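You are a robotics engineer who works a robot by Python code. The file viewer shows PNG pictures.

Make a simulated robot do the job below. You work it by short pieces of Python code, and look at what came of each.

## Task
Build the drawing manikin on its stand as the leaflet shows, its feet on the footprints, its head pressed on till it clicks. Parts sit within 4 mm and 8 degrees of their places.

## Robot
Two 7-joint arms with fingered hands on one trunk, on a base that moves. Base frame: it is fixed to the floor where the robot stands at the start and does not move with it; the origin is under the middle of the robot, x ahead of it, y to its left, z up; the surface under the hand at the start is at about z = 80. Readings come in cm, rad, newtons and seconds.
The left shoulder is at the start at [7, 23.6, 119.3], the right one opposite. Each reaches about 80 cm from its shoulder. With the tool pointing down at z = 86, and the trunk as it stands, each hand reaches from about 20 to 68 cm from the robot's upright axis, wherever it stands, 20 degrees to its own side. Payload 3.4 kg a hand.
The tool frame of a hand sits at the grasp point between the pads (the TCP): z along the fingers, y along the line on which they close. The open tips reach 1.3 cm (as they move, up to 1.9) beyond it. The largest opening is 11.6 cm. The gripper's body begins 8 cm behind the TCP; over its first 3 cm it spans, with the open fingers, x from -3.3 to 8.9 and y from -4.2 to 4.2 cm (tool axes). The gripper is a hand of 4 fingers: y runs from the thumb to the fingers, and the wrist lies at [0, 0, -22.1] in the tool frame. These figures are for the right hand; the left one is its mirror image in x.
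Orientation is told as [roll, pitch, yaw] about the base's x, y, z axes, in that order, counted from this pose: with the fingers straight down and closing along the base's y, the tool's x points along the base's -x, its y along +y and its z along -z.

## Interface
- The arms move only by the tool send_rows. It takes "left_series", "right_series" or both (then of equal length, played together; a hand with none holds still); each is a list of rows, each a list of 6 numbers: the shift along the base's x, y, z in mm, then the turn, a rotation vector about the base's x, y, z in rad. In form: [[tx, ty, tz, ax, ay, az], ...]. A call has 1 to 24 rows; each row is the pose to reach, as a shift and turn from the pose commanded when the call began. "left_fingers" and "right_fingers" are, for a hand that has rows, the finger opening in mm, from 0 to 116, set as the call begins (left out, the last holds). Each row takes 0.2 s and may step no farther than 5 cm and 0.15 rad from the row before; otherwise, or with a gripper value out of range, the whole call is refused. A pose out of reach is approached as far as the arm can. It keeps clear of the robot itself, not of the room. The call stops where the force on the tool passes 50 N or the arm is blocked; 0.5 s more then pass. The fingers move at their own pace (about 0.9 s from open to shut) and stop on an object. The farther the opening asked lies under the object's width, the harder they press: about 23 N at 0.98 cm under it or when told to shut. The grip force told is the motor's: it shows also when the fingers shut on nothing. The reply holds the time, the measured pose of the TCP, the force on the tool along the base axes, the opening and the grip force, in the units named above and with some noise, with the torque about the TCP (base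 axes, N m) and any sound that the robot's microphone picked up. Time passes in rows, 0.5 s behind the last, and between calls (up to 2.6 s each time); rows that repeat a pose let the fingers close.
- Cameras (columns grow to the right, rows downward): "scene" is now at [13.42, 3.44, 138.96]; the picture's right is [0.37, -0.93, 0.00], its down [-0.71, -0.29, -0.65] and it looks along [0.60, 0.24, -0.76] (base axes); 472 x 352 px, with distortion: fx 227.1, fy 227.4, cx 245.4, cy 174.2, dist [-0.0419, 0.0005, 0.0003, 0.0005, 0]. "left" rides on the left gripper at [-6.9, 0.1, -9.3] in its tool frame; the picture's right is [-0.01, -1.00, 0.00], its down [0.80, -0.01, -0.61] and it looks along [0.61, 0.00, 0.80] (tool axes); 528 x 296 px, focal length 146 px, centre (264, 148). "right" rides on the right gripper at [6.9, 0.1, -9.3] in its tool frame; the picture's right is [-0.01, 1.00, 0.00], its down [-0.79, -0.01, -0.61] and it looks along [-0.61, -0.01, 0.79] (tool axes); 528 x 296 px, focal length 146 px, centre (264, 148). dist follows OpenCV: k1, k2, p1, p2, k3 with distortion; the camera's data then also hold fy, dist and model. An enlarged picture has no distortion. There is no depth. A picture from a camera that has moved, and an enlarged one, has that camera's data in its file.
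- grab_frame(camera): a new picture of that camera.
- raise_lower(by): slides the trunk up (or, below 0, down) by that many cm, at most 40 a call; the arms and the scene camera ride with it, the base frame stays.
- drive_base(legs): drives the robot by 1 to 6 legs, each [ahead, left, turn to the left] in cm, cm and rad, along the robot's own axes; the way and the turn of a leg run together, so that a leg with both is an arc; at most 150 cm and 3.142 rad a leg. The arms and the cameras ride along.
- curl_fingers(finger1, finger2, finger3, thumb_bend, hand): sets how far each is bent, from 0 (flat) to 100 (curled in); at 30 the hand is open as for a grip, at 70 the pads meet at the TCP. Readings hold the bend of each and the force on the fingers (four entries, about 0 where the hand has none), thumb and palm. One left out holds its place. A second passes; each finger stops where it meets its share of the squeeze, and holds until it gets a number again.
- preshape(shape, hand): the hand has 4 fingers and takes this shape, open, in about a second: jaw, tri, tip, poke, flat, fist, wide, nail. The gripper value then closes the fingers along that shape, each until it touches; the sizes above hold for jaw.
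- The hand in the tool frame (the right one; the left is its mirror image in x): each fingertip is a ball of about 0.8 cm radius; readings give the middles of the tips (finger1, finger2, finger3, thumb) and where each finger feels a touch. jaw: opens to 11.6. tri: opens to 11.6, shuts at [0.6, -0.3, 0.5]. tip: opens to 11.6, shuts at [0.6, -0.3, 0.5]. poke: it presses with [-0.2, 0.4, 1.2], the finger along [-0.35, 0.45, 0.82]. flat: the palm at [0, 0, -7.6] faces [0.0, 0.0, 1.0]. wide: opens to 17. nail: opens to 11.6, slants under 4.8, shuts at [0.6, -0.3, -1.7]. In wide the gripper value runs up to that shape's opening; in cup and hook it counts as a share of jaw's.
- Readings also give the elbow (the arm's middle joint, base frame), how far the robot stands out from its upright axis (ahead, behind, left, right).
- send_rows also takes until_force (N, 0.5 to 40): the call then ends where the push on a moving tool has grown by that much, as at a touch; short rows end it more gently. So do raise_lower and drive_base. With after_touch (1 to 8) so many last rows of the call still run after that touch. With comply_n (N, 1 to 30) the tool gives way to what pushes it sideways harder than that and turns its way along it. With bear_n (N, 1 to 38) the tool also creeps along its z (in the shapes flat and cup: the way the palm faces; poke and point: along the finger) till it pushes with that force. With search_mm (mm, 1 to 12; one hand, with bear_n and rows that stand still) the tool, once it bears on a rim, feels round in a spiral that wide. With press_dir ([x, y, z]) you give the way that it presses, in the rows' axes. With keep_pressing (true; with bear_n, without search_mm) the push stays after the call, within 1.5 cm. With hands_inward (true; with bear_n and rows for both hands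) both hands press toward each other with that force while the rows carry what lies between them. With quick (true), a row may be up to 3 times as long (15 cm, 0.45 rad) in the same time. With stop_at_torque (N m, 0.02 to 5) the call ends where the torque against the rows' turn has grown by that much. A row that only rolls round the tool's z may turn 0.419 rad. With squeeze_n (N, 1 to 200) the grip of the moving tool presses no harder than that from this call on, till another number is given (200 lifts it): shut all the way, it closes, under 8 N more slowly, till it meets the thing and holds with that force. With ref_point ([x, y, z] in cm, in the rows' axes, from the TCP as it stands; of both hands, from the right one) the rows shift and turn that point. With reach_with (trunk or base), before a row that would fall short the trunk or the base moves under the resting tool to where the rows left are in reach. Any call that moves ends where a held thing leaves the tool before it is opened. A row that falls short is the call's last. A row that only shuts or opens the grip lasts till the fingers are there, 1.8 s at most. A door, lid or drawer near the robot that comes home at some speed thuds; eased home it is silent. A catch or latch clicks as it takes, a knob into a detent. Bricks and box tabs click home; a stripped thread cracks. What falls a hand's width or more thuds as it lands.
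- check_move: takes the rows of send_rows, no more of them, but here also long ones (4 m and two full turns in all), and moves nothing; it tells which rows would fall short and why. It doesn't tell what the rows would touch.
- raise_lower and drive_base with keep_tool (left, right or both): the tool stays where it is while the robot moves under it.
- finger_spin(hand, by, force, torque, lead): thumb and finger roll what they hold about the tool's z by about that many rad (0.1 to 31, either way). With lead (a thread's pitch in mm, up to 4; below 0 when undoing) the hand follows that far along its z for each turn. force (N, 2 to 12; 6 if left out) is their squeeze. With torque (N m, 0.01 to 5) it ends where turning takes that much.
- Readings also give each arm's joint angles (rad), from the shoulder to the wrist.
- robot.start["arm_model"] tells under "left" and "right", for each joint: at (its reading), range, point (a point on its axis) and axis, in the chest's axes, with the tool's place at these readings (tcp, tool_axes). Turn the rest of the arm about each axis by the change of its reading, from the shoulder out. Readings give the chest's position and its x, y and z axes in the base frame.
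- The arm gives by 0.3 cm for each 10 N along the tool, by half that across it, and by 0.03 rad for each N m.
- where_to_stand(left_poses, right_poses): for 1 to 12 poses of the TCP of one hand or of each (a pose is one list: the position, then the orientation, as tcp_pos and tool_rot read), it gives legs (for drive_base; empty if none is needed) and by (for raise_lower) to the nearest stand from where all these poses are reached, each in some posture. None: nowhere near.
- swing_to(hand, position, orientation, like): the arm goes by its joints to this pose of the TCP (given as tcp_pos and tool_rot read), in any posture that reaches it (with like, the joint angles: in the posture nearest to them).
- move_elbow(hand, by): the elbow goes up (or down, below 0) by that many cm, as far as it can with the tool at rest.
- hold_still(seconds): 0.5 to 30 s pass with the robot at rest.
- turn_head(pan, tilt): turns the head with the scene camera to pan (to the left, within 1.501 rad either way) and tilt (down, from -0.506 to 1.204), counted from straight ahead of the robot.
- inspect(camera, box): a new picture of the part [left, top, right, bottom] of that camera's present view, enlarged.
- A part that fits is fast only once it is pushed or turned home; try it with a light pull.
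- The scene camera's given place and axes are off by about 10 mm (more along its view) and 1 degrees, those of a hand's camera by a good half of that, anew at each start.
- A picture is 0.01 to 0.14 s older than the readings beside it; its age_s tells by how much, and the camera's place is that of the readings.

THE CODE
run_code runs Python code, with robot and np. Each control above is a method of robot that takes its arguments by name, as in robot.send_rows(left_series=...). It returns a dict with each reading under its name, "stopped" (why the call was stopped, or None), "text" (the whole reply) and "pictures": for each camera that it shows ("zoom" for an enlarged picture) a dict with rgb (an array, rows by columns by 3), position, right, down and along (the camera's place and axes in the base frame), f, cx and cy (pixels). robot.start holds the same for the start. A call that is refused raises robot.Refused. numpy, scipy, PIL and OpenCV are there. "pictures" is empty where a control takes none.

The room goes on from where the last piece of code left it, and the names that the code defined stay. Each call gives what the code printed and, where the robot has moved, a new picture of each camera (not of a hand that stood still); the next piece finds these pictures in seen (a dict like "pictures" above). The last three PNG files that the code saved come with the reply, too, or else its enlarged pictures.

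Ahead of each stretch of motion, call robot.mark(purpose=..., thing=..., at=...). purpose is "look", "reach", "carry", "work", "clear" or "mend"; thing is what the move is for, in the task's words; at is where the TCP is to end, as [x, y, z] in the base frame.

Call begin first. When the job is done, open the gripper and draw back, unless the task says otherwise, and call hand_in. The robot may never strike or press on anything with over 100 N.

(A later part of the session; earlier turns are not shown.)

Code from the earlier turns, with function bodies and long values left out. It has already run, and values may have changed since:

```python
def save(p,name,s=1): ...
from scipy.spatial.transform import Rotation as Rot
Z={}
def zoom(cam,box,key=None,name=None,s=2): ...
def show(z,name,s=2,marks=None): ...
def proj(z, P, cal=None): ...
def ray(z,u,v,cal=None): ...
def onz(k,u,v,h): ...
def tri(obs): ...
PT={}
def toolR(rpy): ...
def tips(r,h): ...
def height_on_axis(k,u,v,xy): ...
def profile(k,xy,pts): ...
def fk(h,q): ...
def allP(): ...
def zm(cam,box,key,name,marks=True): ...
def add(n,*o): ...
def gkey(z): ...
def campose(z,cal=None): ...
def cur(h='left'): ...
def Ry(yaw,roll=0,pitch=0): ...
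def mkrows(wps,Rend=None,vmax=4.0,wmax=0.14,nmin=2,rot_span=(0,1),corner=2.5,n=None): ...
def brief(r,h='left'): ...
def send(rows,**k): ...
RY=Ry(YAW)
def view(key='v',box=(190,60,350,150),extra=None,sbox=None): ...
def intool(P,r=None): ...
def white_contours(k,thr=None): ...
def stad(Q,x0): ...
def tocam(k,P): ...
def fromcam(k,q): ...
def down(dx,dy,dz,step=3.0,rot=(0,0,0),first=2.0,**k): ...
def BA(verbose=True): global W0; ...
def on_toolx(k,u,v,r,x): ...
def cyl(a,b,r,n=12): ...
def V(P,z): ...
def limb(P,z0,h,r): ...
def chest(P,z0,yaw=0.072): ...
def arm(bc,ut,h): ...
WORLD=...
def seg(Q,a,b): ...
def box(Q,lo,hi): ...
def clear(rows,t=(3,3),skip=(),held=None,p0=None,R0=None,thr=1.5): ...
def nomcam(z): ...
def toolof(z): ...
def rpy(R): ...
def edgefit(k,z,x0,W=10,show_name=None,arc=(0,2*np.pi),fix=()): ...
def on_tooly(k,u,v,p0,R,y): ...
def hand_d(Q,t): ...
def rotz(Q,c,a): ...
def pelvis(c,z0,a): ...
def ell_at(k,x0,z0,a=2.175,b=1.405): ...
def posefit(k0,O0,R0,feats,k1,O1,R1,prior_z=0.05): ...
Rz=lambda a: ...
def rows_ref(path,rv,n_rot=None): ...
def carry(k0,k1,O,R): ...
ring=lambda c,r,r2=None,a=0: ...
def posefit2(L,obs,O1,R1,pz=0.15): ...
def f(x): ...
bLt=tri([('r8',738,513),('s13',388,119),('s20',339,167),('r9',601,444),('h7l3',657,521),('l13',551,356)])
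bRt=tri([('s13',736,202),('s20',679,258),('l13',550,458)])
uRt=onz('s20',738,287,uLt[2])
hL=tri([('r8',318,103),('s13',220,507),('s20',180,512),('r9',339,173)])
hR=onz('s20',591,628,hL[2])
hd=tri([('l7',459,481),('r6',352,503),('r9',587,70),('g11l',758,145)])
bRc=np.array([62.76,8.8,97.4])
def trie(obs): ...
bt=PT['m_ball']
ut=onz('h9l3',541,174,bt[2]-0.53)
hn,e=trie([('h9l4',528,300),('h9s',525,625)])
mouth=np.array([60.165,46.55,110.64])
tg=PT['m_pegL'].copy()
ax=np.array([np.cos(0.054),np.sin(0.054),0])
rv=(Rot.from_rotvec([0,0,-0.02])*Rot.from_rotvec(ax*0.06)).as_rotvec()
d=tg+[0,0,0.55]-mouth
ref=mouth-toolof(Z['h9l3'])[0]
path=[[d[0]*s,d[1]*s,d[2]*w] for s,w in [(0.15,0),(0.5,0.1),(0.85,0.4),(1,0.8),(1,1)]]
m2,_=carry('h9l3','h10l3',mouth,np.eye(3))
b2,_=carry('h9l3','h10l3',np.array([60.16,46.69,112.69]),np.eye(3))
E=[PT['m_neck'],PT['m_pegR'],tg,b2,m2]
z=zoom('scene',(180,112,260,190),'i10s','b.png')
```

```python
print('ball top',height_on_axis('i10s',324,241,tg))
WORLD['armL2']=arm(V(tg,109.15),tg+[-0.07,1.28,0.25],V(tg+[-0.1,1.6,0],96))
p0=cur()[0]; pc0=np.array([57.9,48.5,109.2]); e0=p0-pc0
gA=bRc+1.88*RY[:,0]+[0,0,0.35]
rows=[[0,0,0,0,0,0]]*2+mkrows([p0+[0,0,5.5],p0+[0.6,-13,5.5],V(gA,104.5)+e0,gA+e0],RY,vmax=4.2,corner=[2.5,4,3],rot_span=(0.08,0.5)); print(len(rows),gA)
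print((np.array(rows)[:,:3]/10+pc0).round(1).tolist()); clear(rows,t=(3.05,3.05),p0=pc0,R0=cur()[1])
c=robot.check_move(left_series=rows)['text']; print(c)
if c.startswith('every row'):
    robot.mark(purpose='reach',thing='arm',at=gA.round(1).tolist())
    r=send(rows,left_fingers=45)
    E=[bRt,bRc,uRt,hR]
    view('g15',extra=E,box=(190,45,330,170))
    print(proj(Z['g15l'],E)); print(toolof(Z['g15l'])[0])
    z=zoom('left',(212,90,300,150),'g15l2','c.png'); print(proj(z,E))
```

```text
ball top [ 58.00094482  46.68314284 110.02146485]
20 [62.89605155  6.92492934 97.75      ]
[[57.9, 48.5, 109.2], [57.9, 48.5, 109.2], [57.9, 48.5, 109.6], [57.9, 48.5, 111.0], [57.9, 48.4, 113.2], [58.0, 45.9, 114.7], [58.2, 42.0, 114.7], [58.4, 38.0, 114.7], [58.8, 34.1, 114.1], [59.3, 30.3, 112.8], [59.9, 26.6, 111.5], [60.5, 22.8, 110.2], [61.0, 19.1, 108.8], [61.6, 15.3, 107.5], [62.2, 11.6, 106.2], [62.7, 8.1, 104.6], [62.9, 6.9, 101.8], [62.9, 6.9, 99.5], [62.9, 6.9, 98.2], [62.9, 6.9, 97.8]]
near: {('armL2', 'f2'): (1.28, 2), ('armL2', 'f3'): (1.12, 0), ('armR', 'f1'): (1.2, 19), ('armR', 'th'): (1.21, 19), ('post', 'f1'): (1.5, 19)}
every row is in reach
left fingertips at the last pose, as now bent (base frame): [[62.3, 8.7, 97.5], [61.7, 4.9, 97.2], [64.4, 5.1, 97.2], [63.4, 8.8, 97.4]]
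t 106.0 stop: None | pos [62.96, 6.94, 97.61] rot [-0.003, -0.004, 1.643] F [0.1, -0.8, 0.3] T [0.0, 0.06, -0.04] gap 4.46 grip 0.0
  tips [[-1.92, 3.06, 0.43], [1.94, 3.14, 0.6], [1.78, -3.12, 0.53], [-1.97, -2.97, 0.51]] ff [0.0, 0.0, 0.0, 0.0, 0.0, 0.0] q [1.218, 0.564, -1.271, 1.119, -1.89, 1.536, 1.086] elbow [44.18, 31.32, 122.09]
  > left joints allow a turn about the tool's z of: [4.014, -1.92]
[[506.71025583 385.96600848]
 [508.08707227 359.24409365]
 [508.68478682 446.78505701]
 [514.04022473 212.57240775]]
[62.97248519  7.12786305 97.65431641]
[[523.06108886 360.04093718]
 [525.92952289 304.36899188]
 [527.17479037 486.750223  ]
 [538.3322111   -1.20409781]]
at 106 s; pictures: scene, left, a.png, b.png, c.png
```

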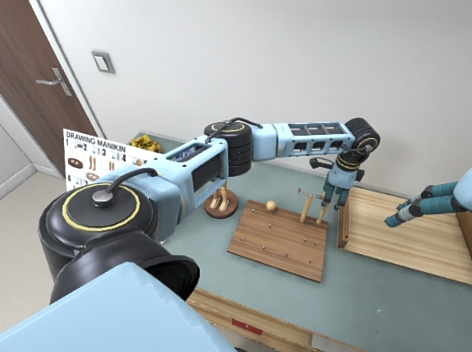

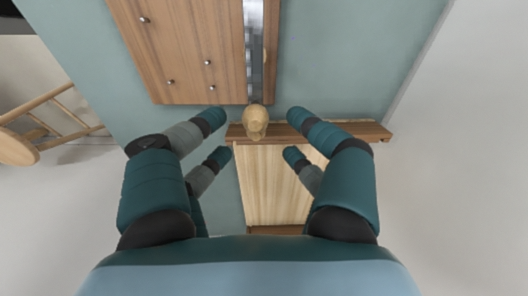

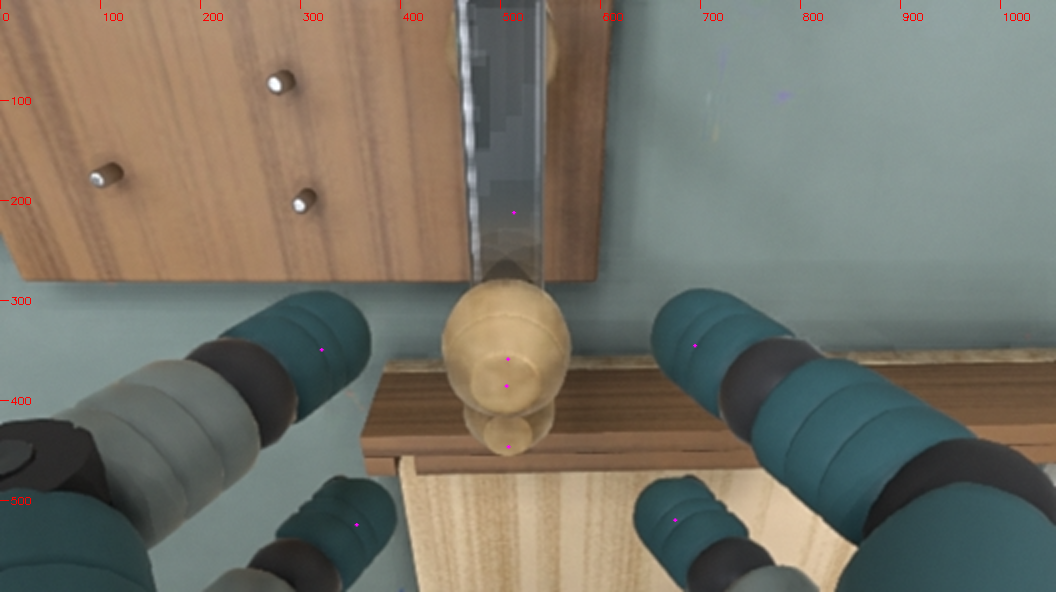

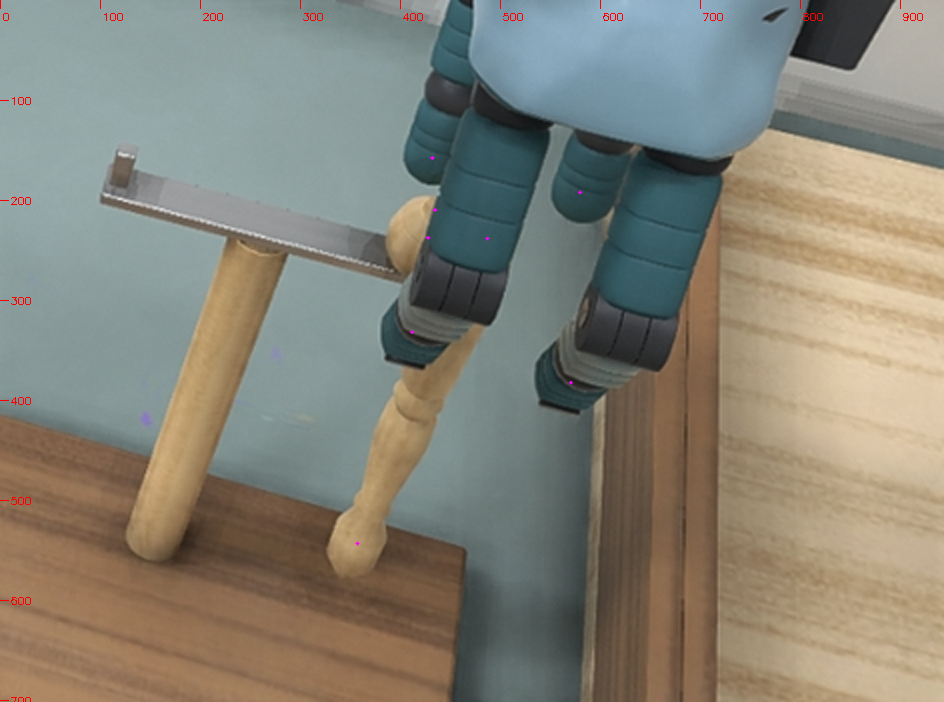

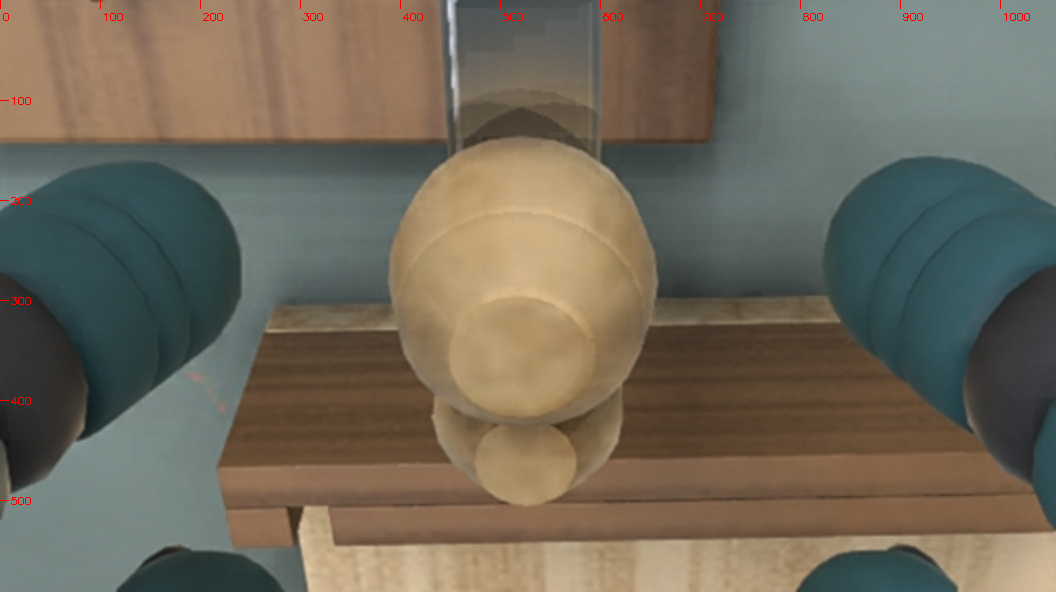

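```python
r=send([[0,0,0,0,0,0]]*2,left_fingers=6,squeeze_n=14)
zoom('left',(212,90,300,150),'g16l2','c.png')
WORLD.pop('armR',None)
pg=cur()[0]; pc0=np.array([62.95,7.0,97.68]); e0=pg-pc0
RA=Ry(np.radians(93.1))
pre=V(PT['m_pegR'],111.45)+RA[:,0]*(1.88+2.4)
rows=mkrows([pg+[0,0,4.5],np.array([58.7,8,106.5])+e0,np.array([58.7,24,111.6])+e0,pre+e0],RA,vmax=3.6,corner=[2.2,3,4],rot_span=(0.3,0.8)); print(len(rows),pre)
print((np.array(rows)[:,:3]/10+pc0).round(1).tolist())
heldR=[([-1.9,0,0.2],[-1.9,0,0.6],1.0),([-0.55,0,0.6],[-0.4,0,14],0.82)]
clear(rows,t=(1.4,0.6),held=heldR,thr=2.2,p0=pc0,R0=cur()[1])
clear(rows[3:],t=(1.4,0.6),held=heldR,thr=2.2,p0=pc0,R0=cur()[1]) if False else None
print(robot.check_move(left_series=rows)['text'])
```

```text
t 107.5 stop: None | pos [62.95, 6.95, 97.58] rot [-0.003, -0.004, 1.643] F [1.0, 0.2, 0.2] T [-0.02, -0.04, -0.02] gap 1.2 grip 14.1
  tips [[-1.89, 1.51, 0.5], [1.9, 0.5, 0.2], [1.94, -0.55, 0.14], [-1.91, -1.28, 0.37]] ff [12.8, 0.0, 0.0, 0.1, 12.8, 0.0] q [1.218, 0.562, -1.271, 1.117, -1.89, 1.534, 1.086] elbow [44.18, 31.32, 122.09]
  > left_mean force: [0.03, 0.29, -0.01]
  > left_touch: [[-1.86, 0.88, 0.39], -, -, [-1.91, -0.78, 0.4]]
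  > right_mean force: [-0.15, -0.01, 0.02]
  > left joints allow a turn about the tool's z of: [4.014, -1.92]
14 [ 58.69130912  34.64685968 111.45      ]
[[63.0, 7.0, 98.2], [63.0, 7.0, 99.7], [62.5, 7.1, 102.2], [60.4, 7.6, 104.8], [58.8, 9.7, 106.9], [58.7, 13.0, 108.1], [58.7, 16.4, 109.2], [58.7, 19.8, 110.3], [58.7, 23.2, 111.1], [58.7, 26.7, 111.5], [58.7, 30.1, 111.5], [58.7, 32.6, 111.5], [58.7, 34.1, 111.5], [58.7, 34.6, 111.4]]
near: {('post', 'f1'): (0.19, 0), ('post', 'th'): (0.6, 0), ('post', 'held0'): (-0.22, 0), ('post', 'held1'): (-0.25, 2), ('chest', 'held0'): (1.41, 13), ('chest', 'f1'): (1.89, 13), ('chest', 'th'): (1.98, 13)}
every row is in reach
left fingertips at the last pose, as now bent (base frame): [[57.0, 36.3, 111.0], [58.2, 32.6, 111.2], [59.3, 32.7, 111.3], [59.8, 36.5, 111.0]]
at 108 s; pictures: scene, left, c.png
```

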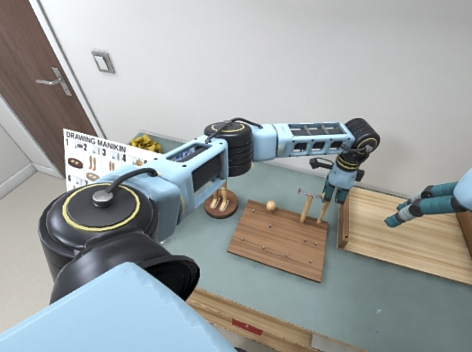

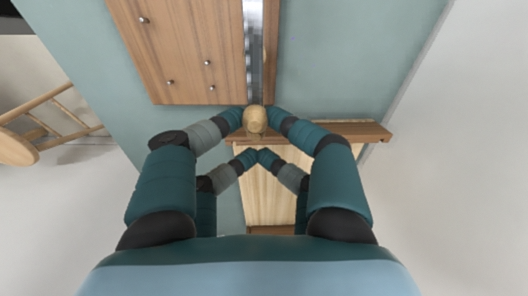

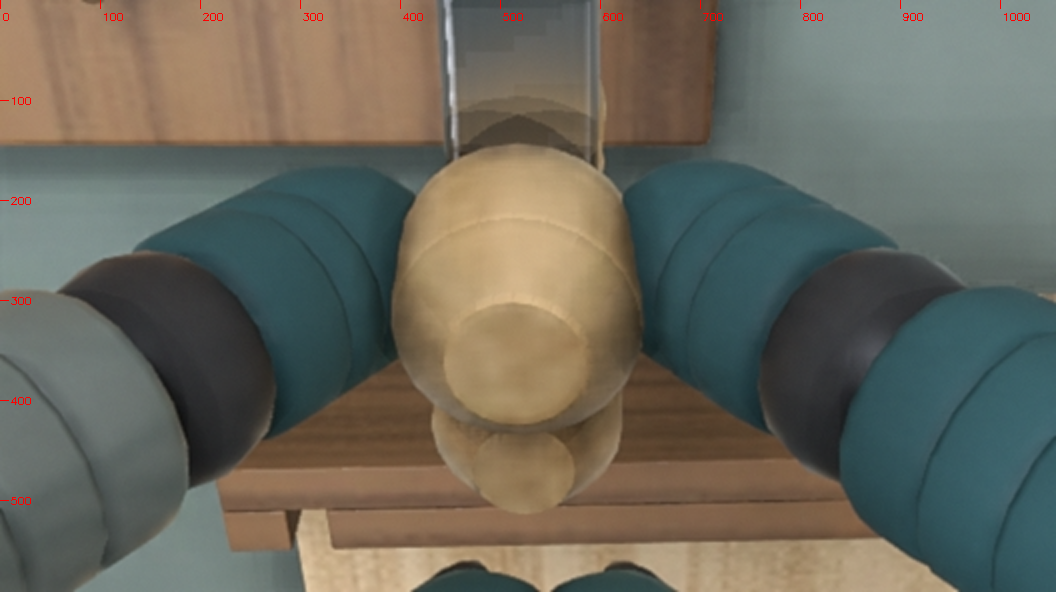

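```python
rows=mkrows([pg+[0,0,3.4],np.array([58.9,5.9,105.5])+e0,np.array([58.7,24,111.6])+e0,pre+e0],RA,vmax=3.4,corner=[1.6,2.2,4],rot_span=(0.3,0.8)); print(len(rows))
P_=np.array(rows)[:,:3]/10+pc0; print(P_.round(1).tolist())
clear((np.array(rows[2:])-rows[1]).tolist(),t=(1.4,0.6),held=heldR,thr=2.2,p0=P_[1],R0=cur()[1])
robot.mark(purpose='carry',thing='arm',at=[58.55,37.0,109.3])
r=send(rows)
z=zoom('left',(212,40,300,145),'h11l','a.png'); print(proj(z,[PT['m_neck'],PT['m_pegR']]))
z=zoom('scene',(195,112,265,195),'h11s','b.png'); print(proj(z,[PT['m_neck'],PT['m_pegR']]))
z=zoom('left',(212,90,300,150),'h11l2','c.png'); print(proj(z,[PT['m_pegR']]))
```

```text
15
[[63.0, 7.0, 98.1], [62.9, 7.0, 99.5], [62.3, 6.8, 101.6], [60.3, 6.3, 104.0], [58.9, 7.8, 106.1], [58.8, 11.1, 107.2], [58.8, 14.3, 108.3], [58.8, 17.5, 109.4], [58.7, 20.7, 110.5], [58.7, 24.0, 111.3], [58.7, 27.4, 111.5], [58.7, 30.6, 111.5], [58.7, 32.8, 111.5], [58.7, 34.2, 111.5], [58.7, 34.6, 111.4]]
near: {('post', 'held0'): (2.12, 0), ('post', 'held1'): (-0.08, 0), ('chest', 'held0'): (1.41, 12), ('chest', 'f1'): (1.89, 12), ('chest', 'th'): (1.98, 12)}
t 111.1 stop: None | pos [58.66, 34.56, 111.33] rot [0.003, 0.003, 1.624] F [-0.2, -0.2, -0.1] T [0.01, 0.0, -0.02] gap 1.13 grip 13.1
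  tips [[-1.88, 1.43, 0.4], [1.9, 0.5, 0.2], [1.86, -0.63, 0.19], [-1.91, -1.28, 0.37]] ff [12.7, 0.0, 0.0, 0.0, 12.6, 0.1] q [1.189, 1.508, -1.052, 1.777, -1.564, 1.707, 0.815] elbow [34.44, 53.42, 129.24]
  > left_touch: [[-1.94, 0.85, 0.45], -, -, [-1.93, -0.85, 0.31]]
  > left joints allow a turn about the tool's z of: [3.665, -2.094]
[[ 521.68494047 -269.07130783]
 [ 537.35964128  214.66547936]]
[[343.57435895 189.94664876]
 [454.27163336 293.87289235]]
[ 544.27937224 -117.88541112]
at 111 s; pictures: scene, left, a.png, b.png, c.png
```

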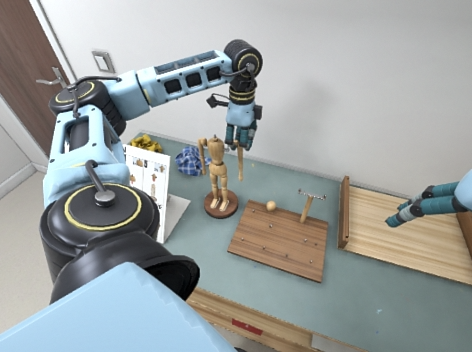

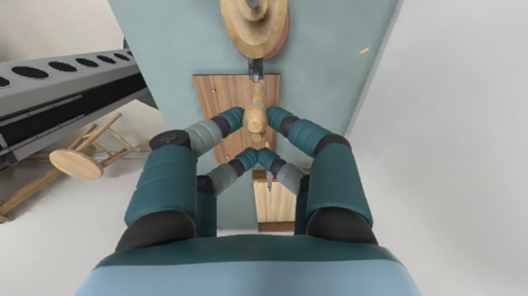

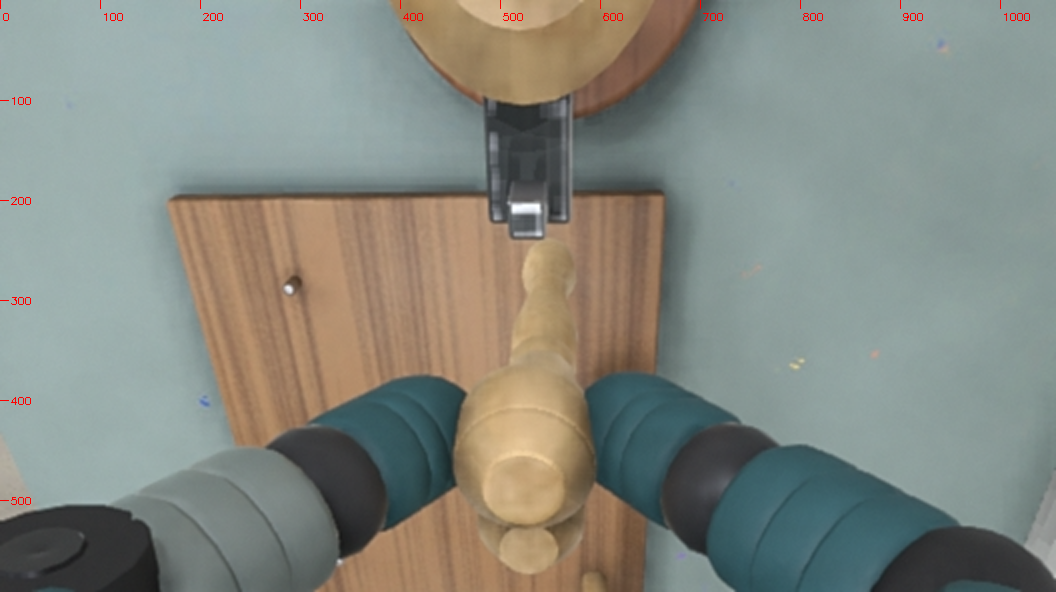

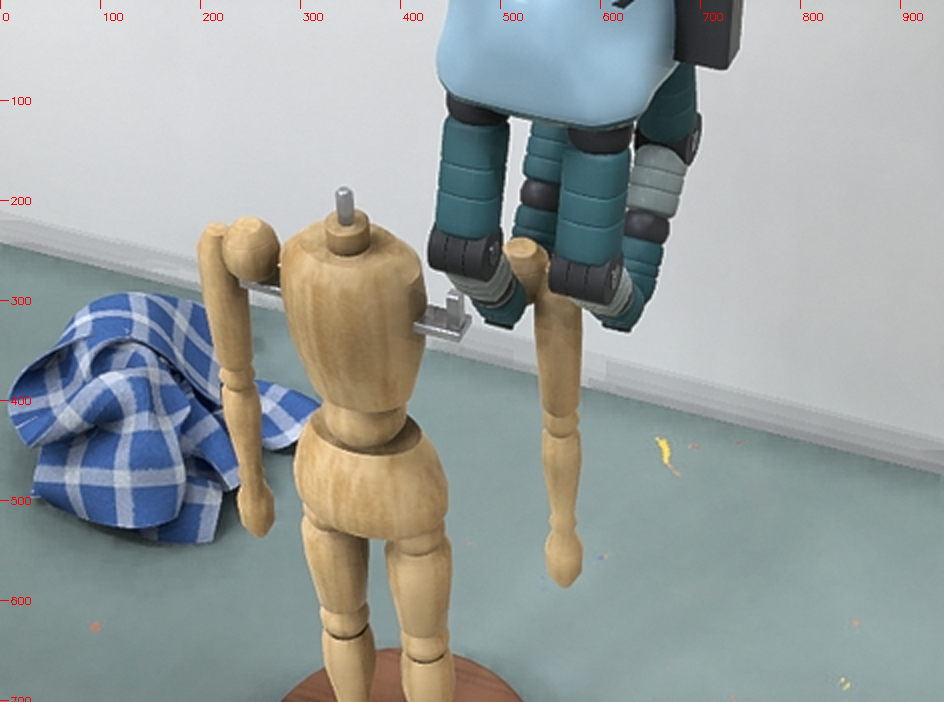

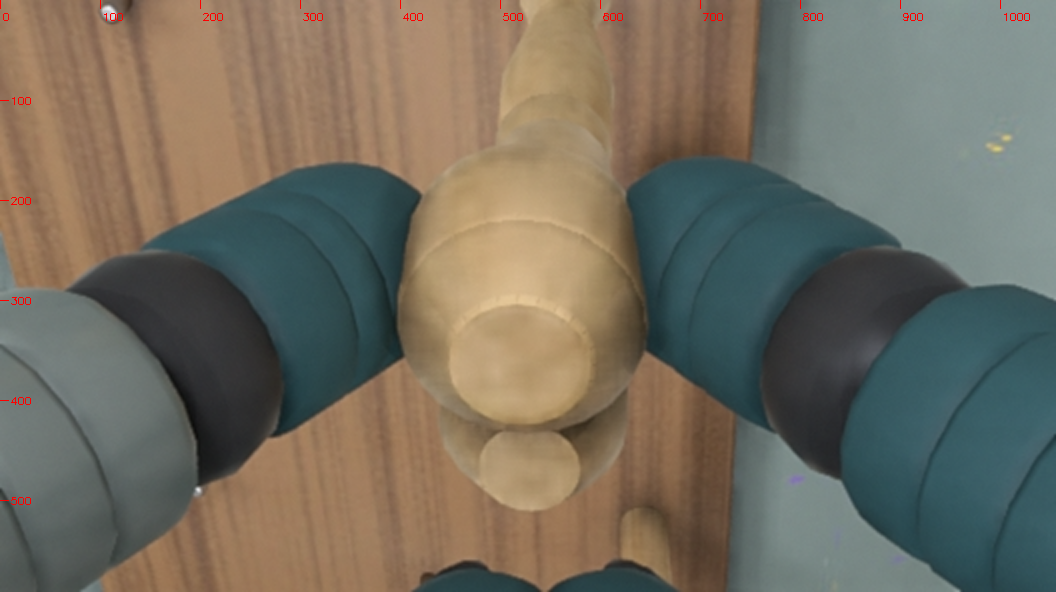

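```python
zoom('scene',(200,118,260,163),'h11s2','b.png'); zoom('left',(212,50,300,99),'h11l3','a.png')
for n,o in dict(pegR=[('h11l',527,220),('h11s',455,293)],ball=[('h11l2',520,364),('h11s',522,246)],hand=[('h11l',549,270),('h11s',564,557)]).items():
    P,e=trie(o); PT['n_'+n]=P; print(n,P.round(3),e)
bt=PT['n_ball']; ut=onz('h11l2',530,470,bt[2]-0.53); print('upper top',ut,np.degrees(np.arctan2(*(bt-ut)[1::-1])), PT['n_hand']-bt, 'rest',hR-bRt)
print(toolof(Z['h11l'])[0])
```

```text
pegR [ 58.345  38.858 109.534] [[1.1, 1.8], [-0.7, 0.2]]
ball [ 58.471  36.396 112.2  ] [[3.7, 4.9], [-1.1, 0.6]]
hand [58.72  34.954 97.827] [[0.6, 1.0], [-0.7, 0.3]]
upper top [ 58.54097202  35.18913325 111.67034913] 93.3122028964821 [  0.24935347  -1.44207532 -14.37293488] rest [ -0.05886773  -1.60573243 -14.21806903]
[ 58.64087608  34.6240221  111.32436069]
at 111 s; pictures: b.png, a.png
```

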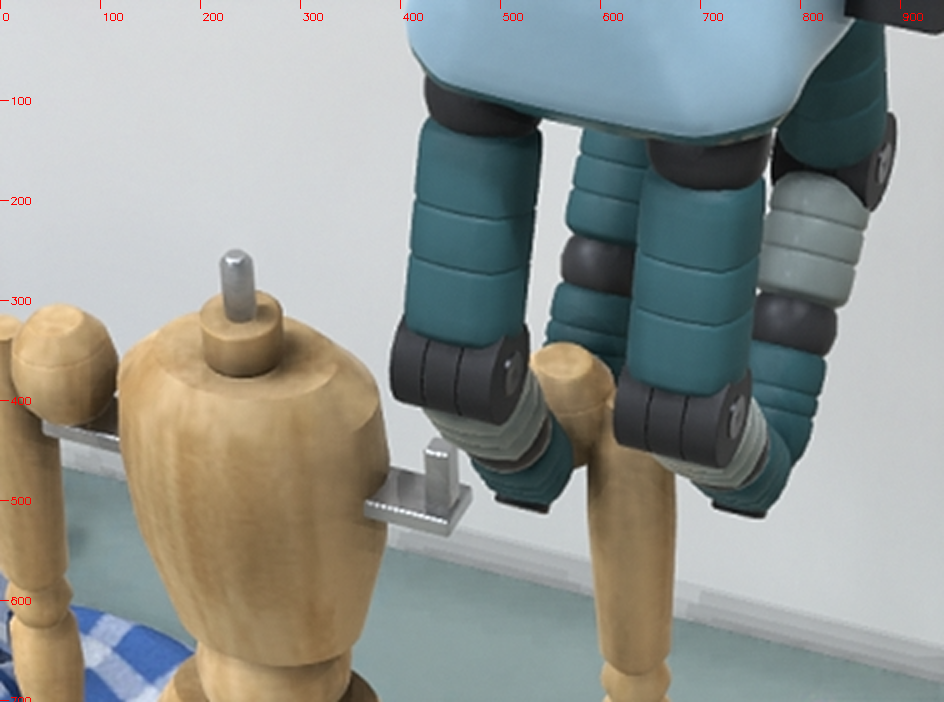

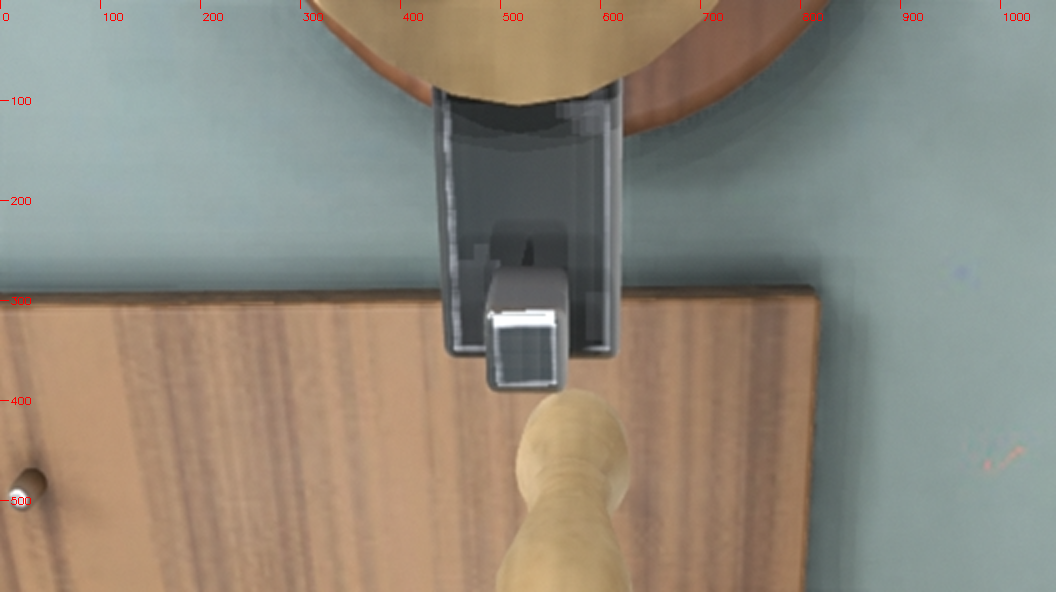

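```python
pR,e=trie([('h11l3',526,351),('h11s2',440,445)]); print(pR,e)
bt,e=trie([('h11l2',520,364),('h11s2',563,361)]); print(bt,e)
pR=(pR+onz('h11l3',526,351,pR[2]))/2; bt=(bt+onz('h11l2',520,364,bt[2]))/2
mouth=bt+[0.023,0.10,-1.95]; tg=pR
rv=-ax*0.05+np.array([0,0.012,-0.003]); d=tg+[0,0,0.55]-mouth; print(mouth,tg,rv,d)
ref=mouth-toolof(Z['h11l2'])[0]
path=[[d[0]*s,d[1]*s,d[2]*w] for s,w in [(0.15,0),(0.5,0.1),(0.85,0.4),(1,0.8),(1,1)]]
r=send(rows_ref(path,rv,3),ref_point=ref.tolist())
z=zoom('left',(212,70,300,150),'h12l'); m2,_=carry('h11l2','h12l',mouth,np.eye(3)); b2,_=carry('h11l2','h12l',bt,np.eye(3)); print(m2,b2)
uR=np.array([np.cos(np.radians(93.1)),np.sin(np.radians(93.1)),0])
E=[tg,b2,m2,V(tg,b2[2])]
brk=[onz('h11l3',u,v,tg[2]-1.3) for u,v in [(432,90),(624,78),(441,250),(620,250)]]
show(z,'a.png',marks=proj(z,E+brk)/2-.5); print(proj(z,E+brk))
z=zoom('scene',(200,118,260,163),'h12s'); show(z,'b.png',marks=proj(z,E)/2-.5); print(proj(z,E))
```

```text
[ 58.3425211   38.8621345  109.54564287] [[1.5, 2.6], [-0.9, 0.2]]
[ 58.45732551  36.39718648 112.1700523 ] [[1.9, 2.5], [-1.1, 0.6]]
[ 58.47354138  36.50665386 110.2200523 ] [ 58.33768136  38.86913495 109.54564287] [-0.04992712  0.00930131 -0.003     ] [-0.13586002  2.3624811  -0.12440943]
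t 112.8 stop: None | pos [58.49, 36.83, 111.2] rot [0.016, 0.053, 1.62] F [-0.6, -0.3, -0.8] T [0.0, -0.01, -0.01] gap 1.14 grip 12.6
  tips [[-1.88, 1.43, 0.4], [1.85, 0.58, 0.21], [1.86, -0.63, 0.19], [-1.91, -1.28, 0.37]] ff [12.6, 0.0, 0.1, 0.1, 12.6, 0.0] q [1.171, 1.585, -1.056, 1.751, -1.497, 1.656, 0.721] elbow [33.0, 54.08, 129.92]
  > left_touch: [[-1.88, 0.9, 0.42], -, -, [-1.95, -0.84, 0.41]]
  > left joints allow a turn about the tool's z of: [3.665, -2.269]
[ 58.4157895   38.82581187 110.21027386] [ 58.41103327  38.82282112 112.16296365]
[[526.31687718 289.63009696]
 [522.64798884 421.97418175]
 [530.99592002 321.99840064]
 [514.86612985 417.34965382]
 [474.71730384 137.57947832]
 [580.24188929 131.33386541]
 [480.12220181 214.62207691]
 [578.80594279 214.28486778]]
[[438.90961936 445.53894997]
 [437.46662208 328.61522507]
 [441.56553353 415.07073854]
 [433.29000275 330.2414956 ]]
at 113 s; pictures: scene, left, a.png, b.png
```

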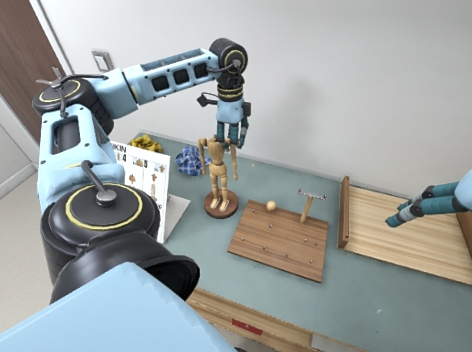

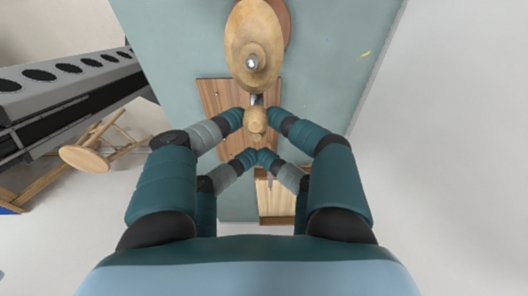

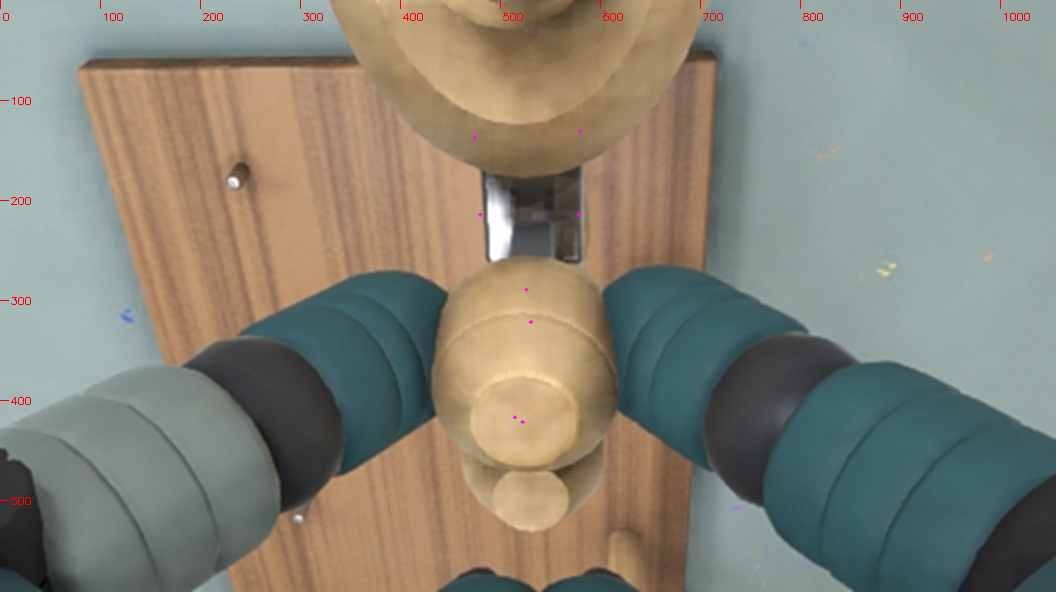

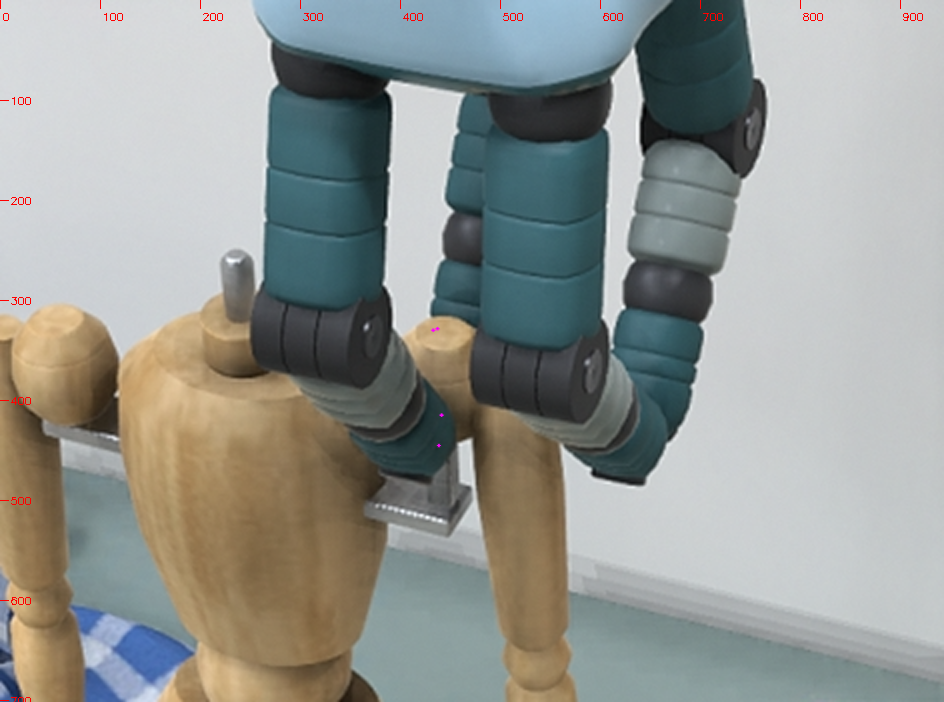

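```python
r=down(-0.5,1.1,23,first=1.2,until_force=3.5)
z=zoom('scene',(180,112,260,190),'i12s','b.png'); zoom('left',(205,20,305,150),'i12l','a.png')
print('ball top',height_on_axis('i12s',555,330,tg))
```

```text
t 115.6 stop: stopped in row 9 (left hand): the force on the tool changed by as much as was asked; the commanded pose now lies on the row's line, as far along as the tool got | pos [58.5, 36.91, 109.21] rot [0.013, 0.05, 1.619] F [0.0, -0.8, 2.5] T [0.04, 0.01, -0.01] gap 1.14 grip 12.3
  tips [[-1.88, 1.43, 0.4], [1.85, 0.58, 0.21], [1.86, -0.63, 0.19], [-1.91, -1.28, 0.37]] ff [12.9, 0.0, 0.1, 0.1, 12.8, 0.0] q [1.133, 1.595, -1.084, 1.761, -1.506, 1.592, 0.716] elbow [32.69, 54.69, 130.07]
  > left_touch: [[-1.9, 0.92, 0.44], -, -, [-1.92, -0.82, 0.39]]
  > left joints allow a turn about the tool's z of: [3.665, -2.269]
  > stopped in row 9 (left hand): the force on the tool changed by as much as was asked; the commanded pose now lies on the row's line, as far along as the tool got
  moved [ 0.01  0.08 -1.99]
ball top [ 58.49468476  38.57099461 108.79292442]
at 116 s; pictures: scene, left, b.png, a.png
```

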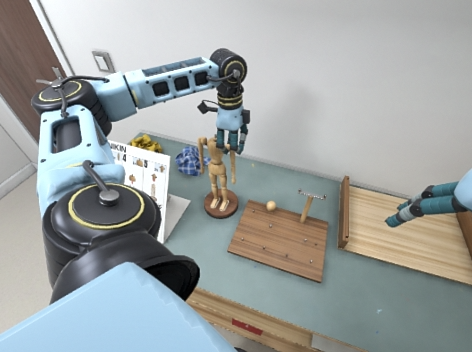

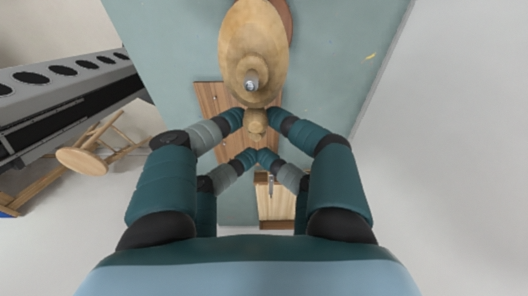

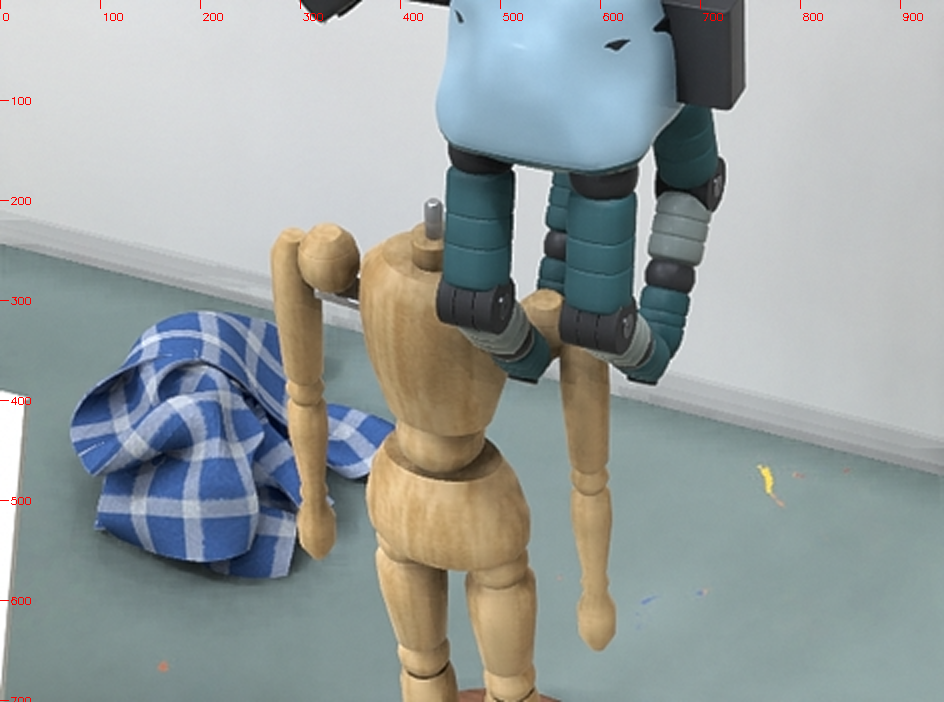

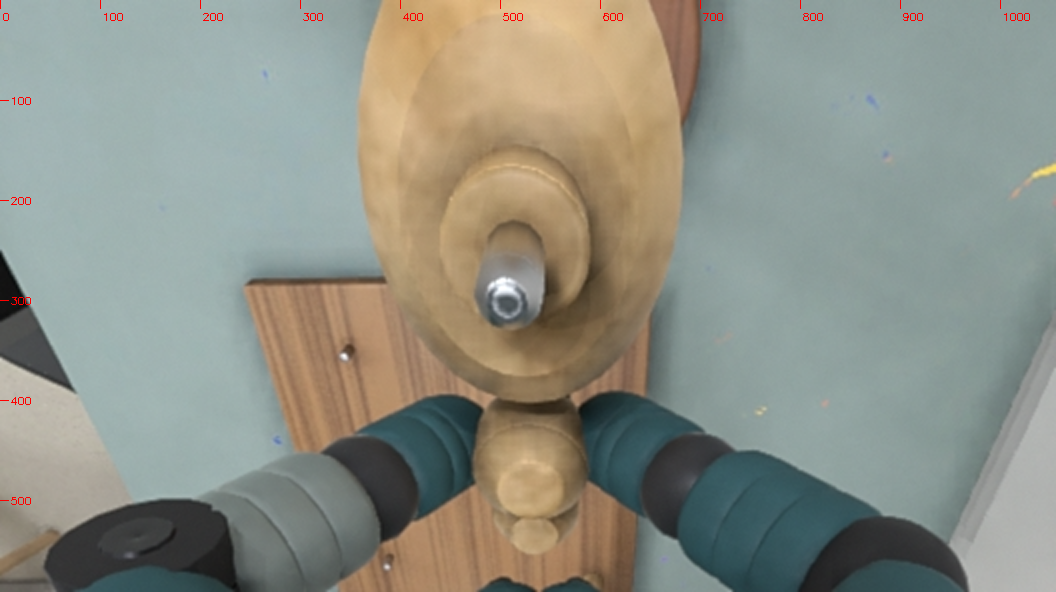

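```python
WORLD['armR2']=arm(V(tg,109.15),tg+[0.07,-1.28,0.25],V(tg+[0.1,-1.7,0],96))
p0=cur()[0]
hov=V(hd,93.0)
rows=[[0,0,1.5,0,0,0],[0,0,2.5,0,0,0]]+[[a[0],a[1],a[2]+2.5,*a[3:]] for a in mkrows([p0+[0,0,3.5],p0+[1.5,-8,3.0],V(hov,106),hov-[0,0,0.25]],RY,vmax=3.4,corner=[1.7,3,3],rot_span=(0.1,0.5))]; print(len(rows))
print((np.array(rows)[:,:3]/10+p0).round(1).tolist()); clear(rows,t=(3.05,3.05),thr=2.5)
print(robot.check_move(left_series=rows)['text'])
```

```text
15
[[58.5, 36.9, 109.4], [58.5, 36.9, 109.5], [58.5, 36.9, 110.0], [58.5, 36.9, 111.5], [58.8, 35.3, 112.9], [59.4, 32.1, 112.7], [60.2, 29.1, 111.8], [61.2, 27.0, 109.7], [62.2, 25.4, 107.0], [62.6, 24.7, 103.9], [62.6, 24.6, 100.7], [62.6, 24.6, 97.5], [62.6, 24.6, 95.0], [62.6, 24.6, 93.5], [62.6, 24.6, 93.0]]
near: {('chest', 'f1'): (1.67, 0), ('chest', 'th'): (1.75, 0), ('armR2', 'f1'): (1.14, 2), ('armR2', 'th'): (1.26, 0), ('armR2', 'f2'): (2.28, 0), ('armR2', 'f3'): (2.34, 0)}
every row is in reach
left fingertips at the last pose, as now bent (base frame): [[61.0, 26.6, 92.6], [62.1, 22.8, 92.8], [63.3, 22.9, 92.8], [63.7, 26.8, 92.6]]
at 116 s; pictures: scene
```

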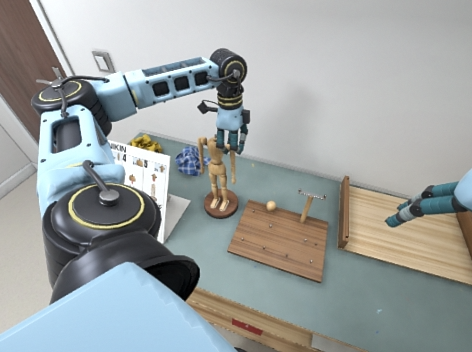

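```python
robot.mark(purpose='reach',thing='head',at=V(hd,84.4).round(1).tolist())
r=send(rows,left_fingers=45)
z=zoom('scene',(180,130,260,225),'s21','b.png')
z=zoom('left',(212,70,300,135),'l14'); show(z,'a.png',marks=proj(z,[hd])[None]/2-.5); print(proj(z,[hd]))
def forearm(r):
    el=np.array(r['left_elbow']); w=np.array(r['left_tcp_pos'])+toolR(r['left_tool_rot'])@[0,0,-22.1]
    print('forearm axis to', {k:round(float(seg(WORLD[k],el,w).min()),1) for k in ['armR2','chest','pelvis']})
forearm(r)
```

```text
t 119.1 stop: None | pos [62.65, 24.74, 92.94] rot [0.002, -0.003, 1.643] F [0.4, -0.1, 0.2] T [0.02, 0.0, 0.03] gap 4.48 grip 0.1
  tips [[-1.97, 2.93, 0.58], [1.91, 2.99, 0.4], [1.88, -2.98, 0.34], [-1.99, -2.95, 0.55]] ff [0.0, 0.1, 0.0, 0.0, 0.1, 0.0] q [0.949, 1.056, -1.159, 1.429, -1.845, 1.393, 0.908] elbow [40.27, 44.8, 121.14]
  > left joints allow a turn about the tool's z of: [3.84, -2.094]
[548.0106034  297.81489514]
forearm axis to {'armR2': 9.5, 'chest': 10.8, 'pelvis': 17.6}
at 119 s; pictures: scene, left, b.png, a.png
```

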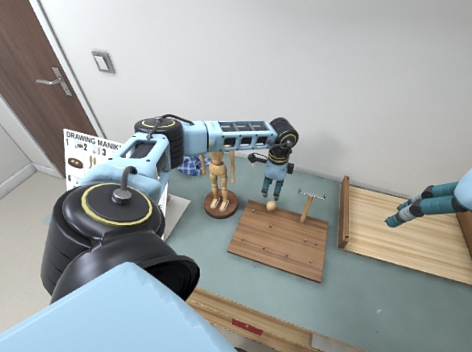

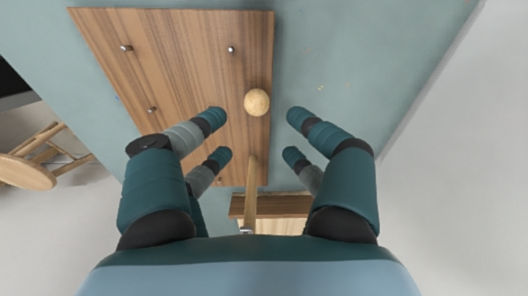

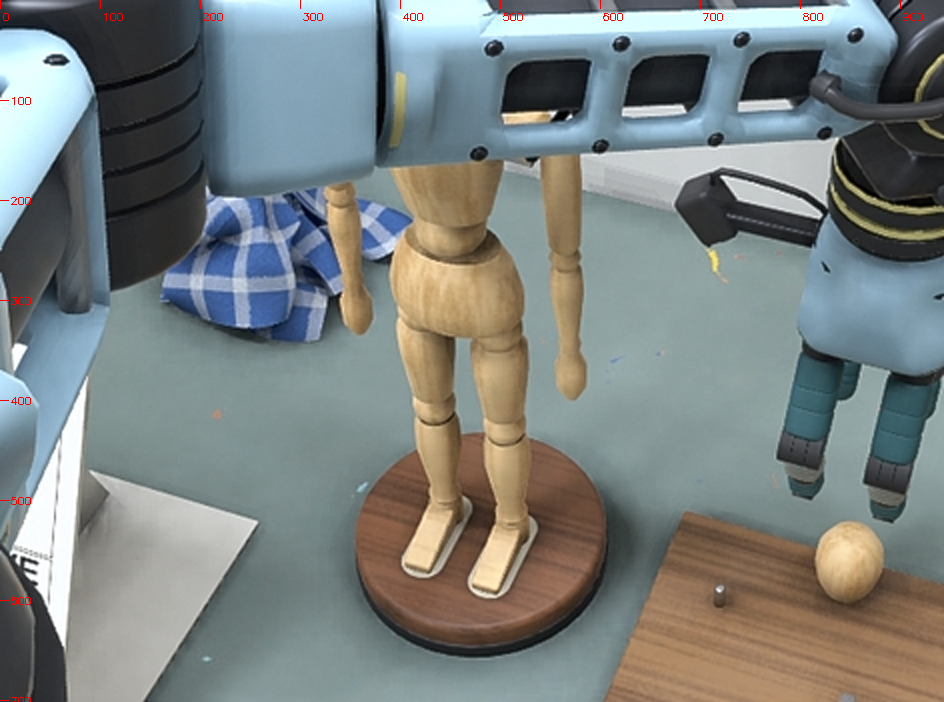

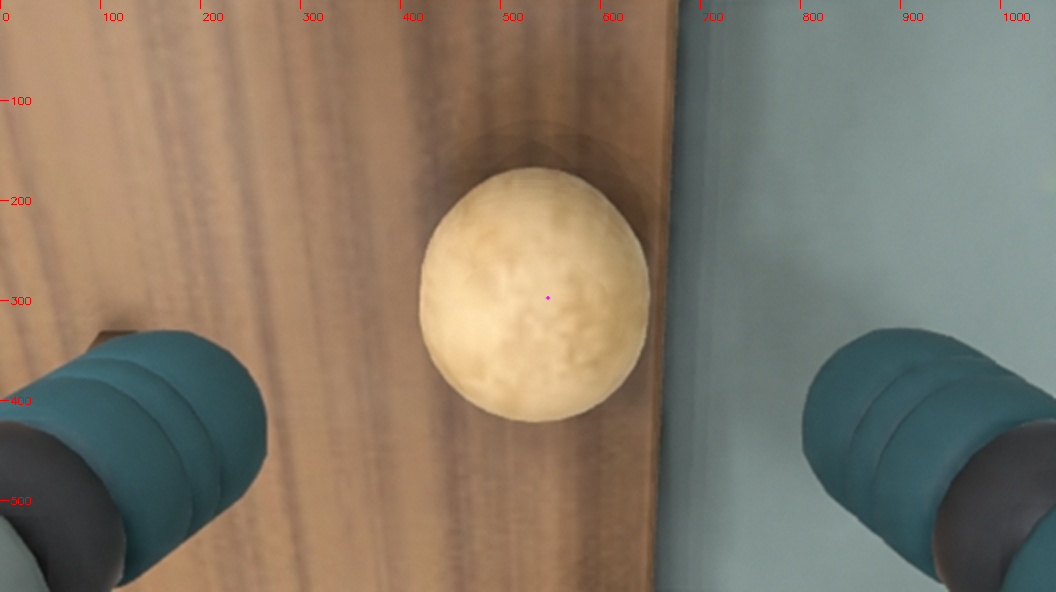

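```python
hh=onz('l14',535,296,83.84); pt,Rt=toolof(Z['l14']); print(hh,pt)
d=V(hh,84.35)-pt; print(d)
w=V(hh,84.35+22.1); 
for el in ([40,42.5,117],[40.5,43.5,118.5]): print(round(float(seg(WORLD['armR2'],el,w).min()),1))
r=send(mkrows([cur()[0]+[d[0],d[1],-3],cur()[0]+d],None,vmax=2.2,corner=1.0)); forearm(r)
view('g17',extra=[hd],box=(190,85,330,190))
```

```text
[62.45170934 24.6396912  83.84      ] [62.69470792 24.85669234 92.89271043]
[-0.24299859 -0.21700114 -8.54271043]
6.8
6.5
t 120.7 stop: None | pos [62.25, 24.48, 84.45] rot [0.002, -0.003, 1.643] F [-0.9, -1.1, 0.3] T [-0.02, -0.02, 0.0] gap 4.48 grip 0.0
  tips [[-1.97, 2.93, 0.58], [1.91, 2.99, 0.4], [1.88, -2.98, 0.34], [-1.99, -2.95, 0.55]] ff [0.1, 0.0, 0.0, 0.0, 0.1, 0.0] q [0.845, 0.932, -1.206, 1.241, -1.897, 1.216, 0.86] elbow [39.99, 42.62, 118.19]
  > left joints allow a turn about the tool's z of: [3.84, -2.094]
forearm axis to {'armR2': 7.0, 'chest': 8.6, 'pelvis': 13.3}
at 121 s; pictures: scene, left, a.png, b.png
```

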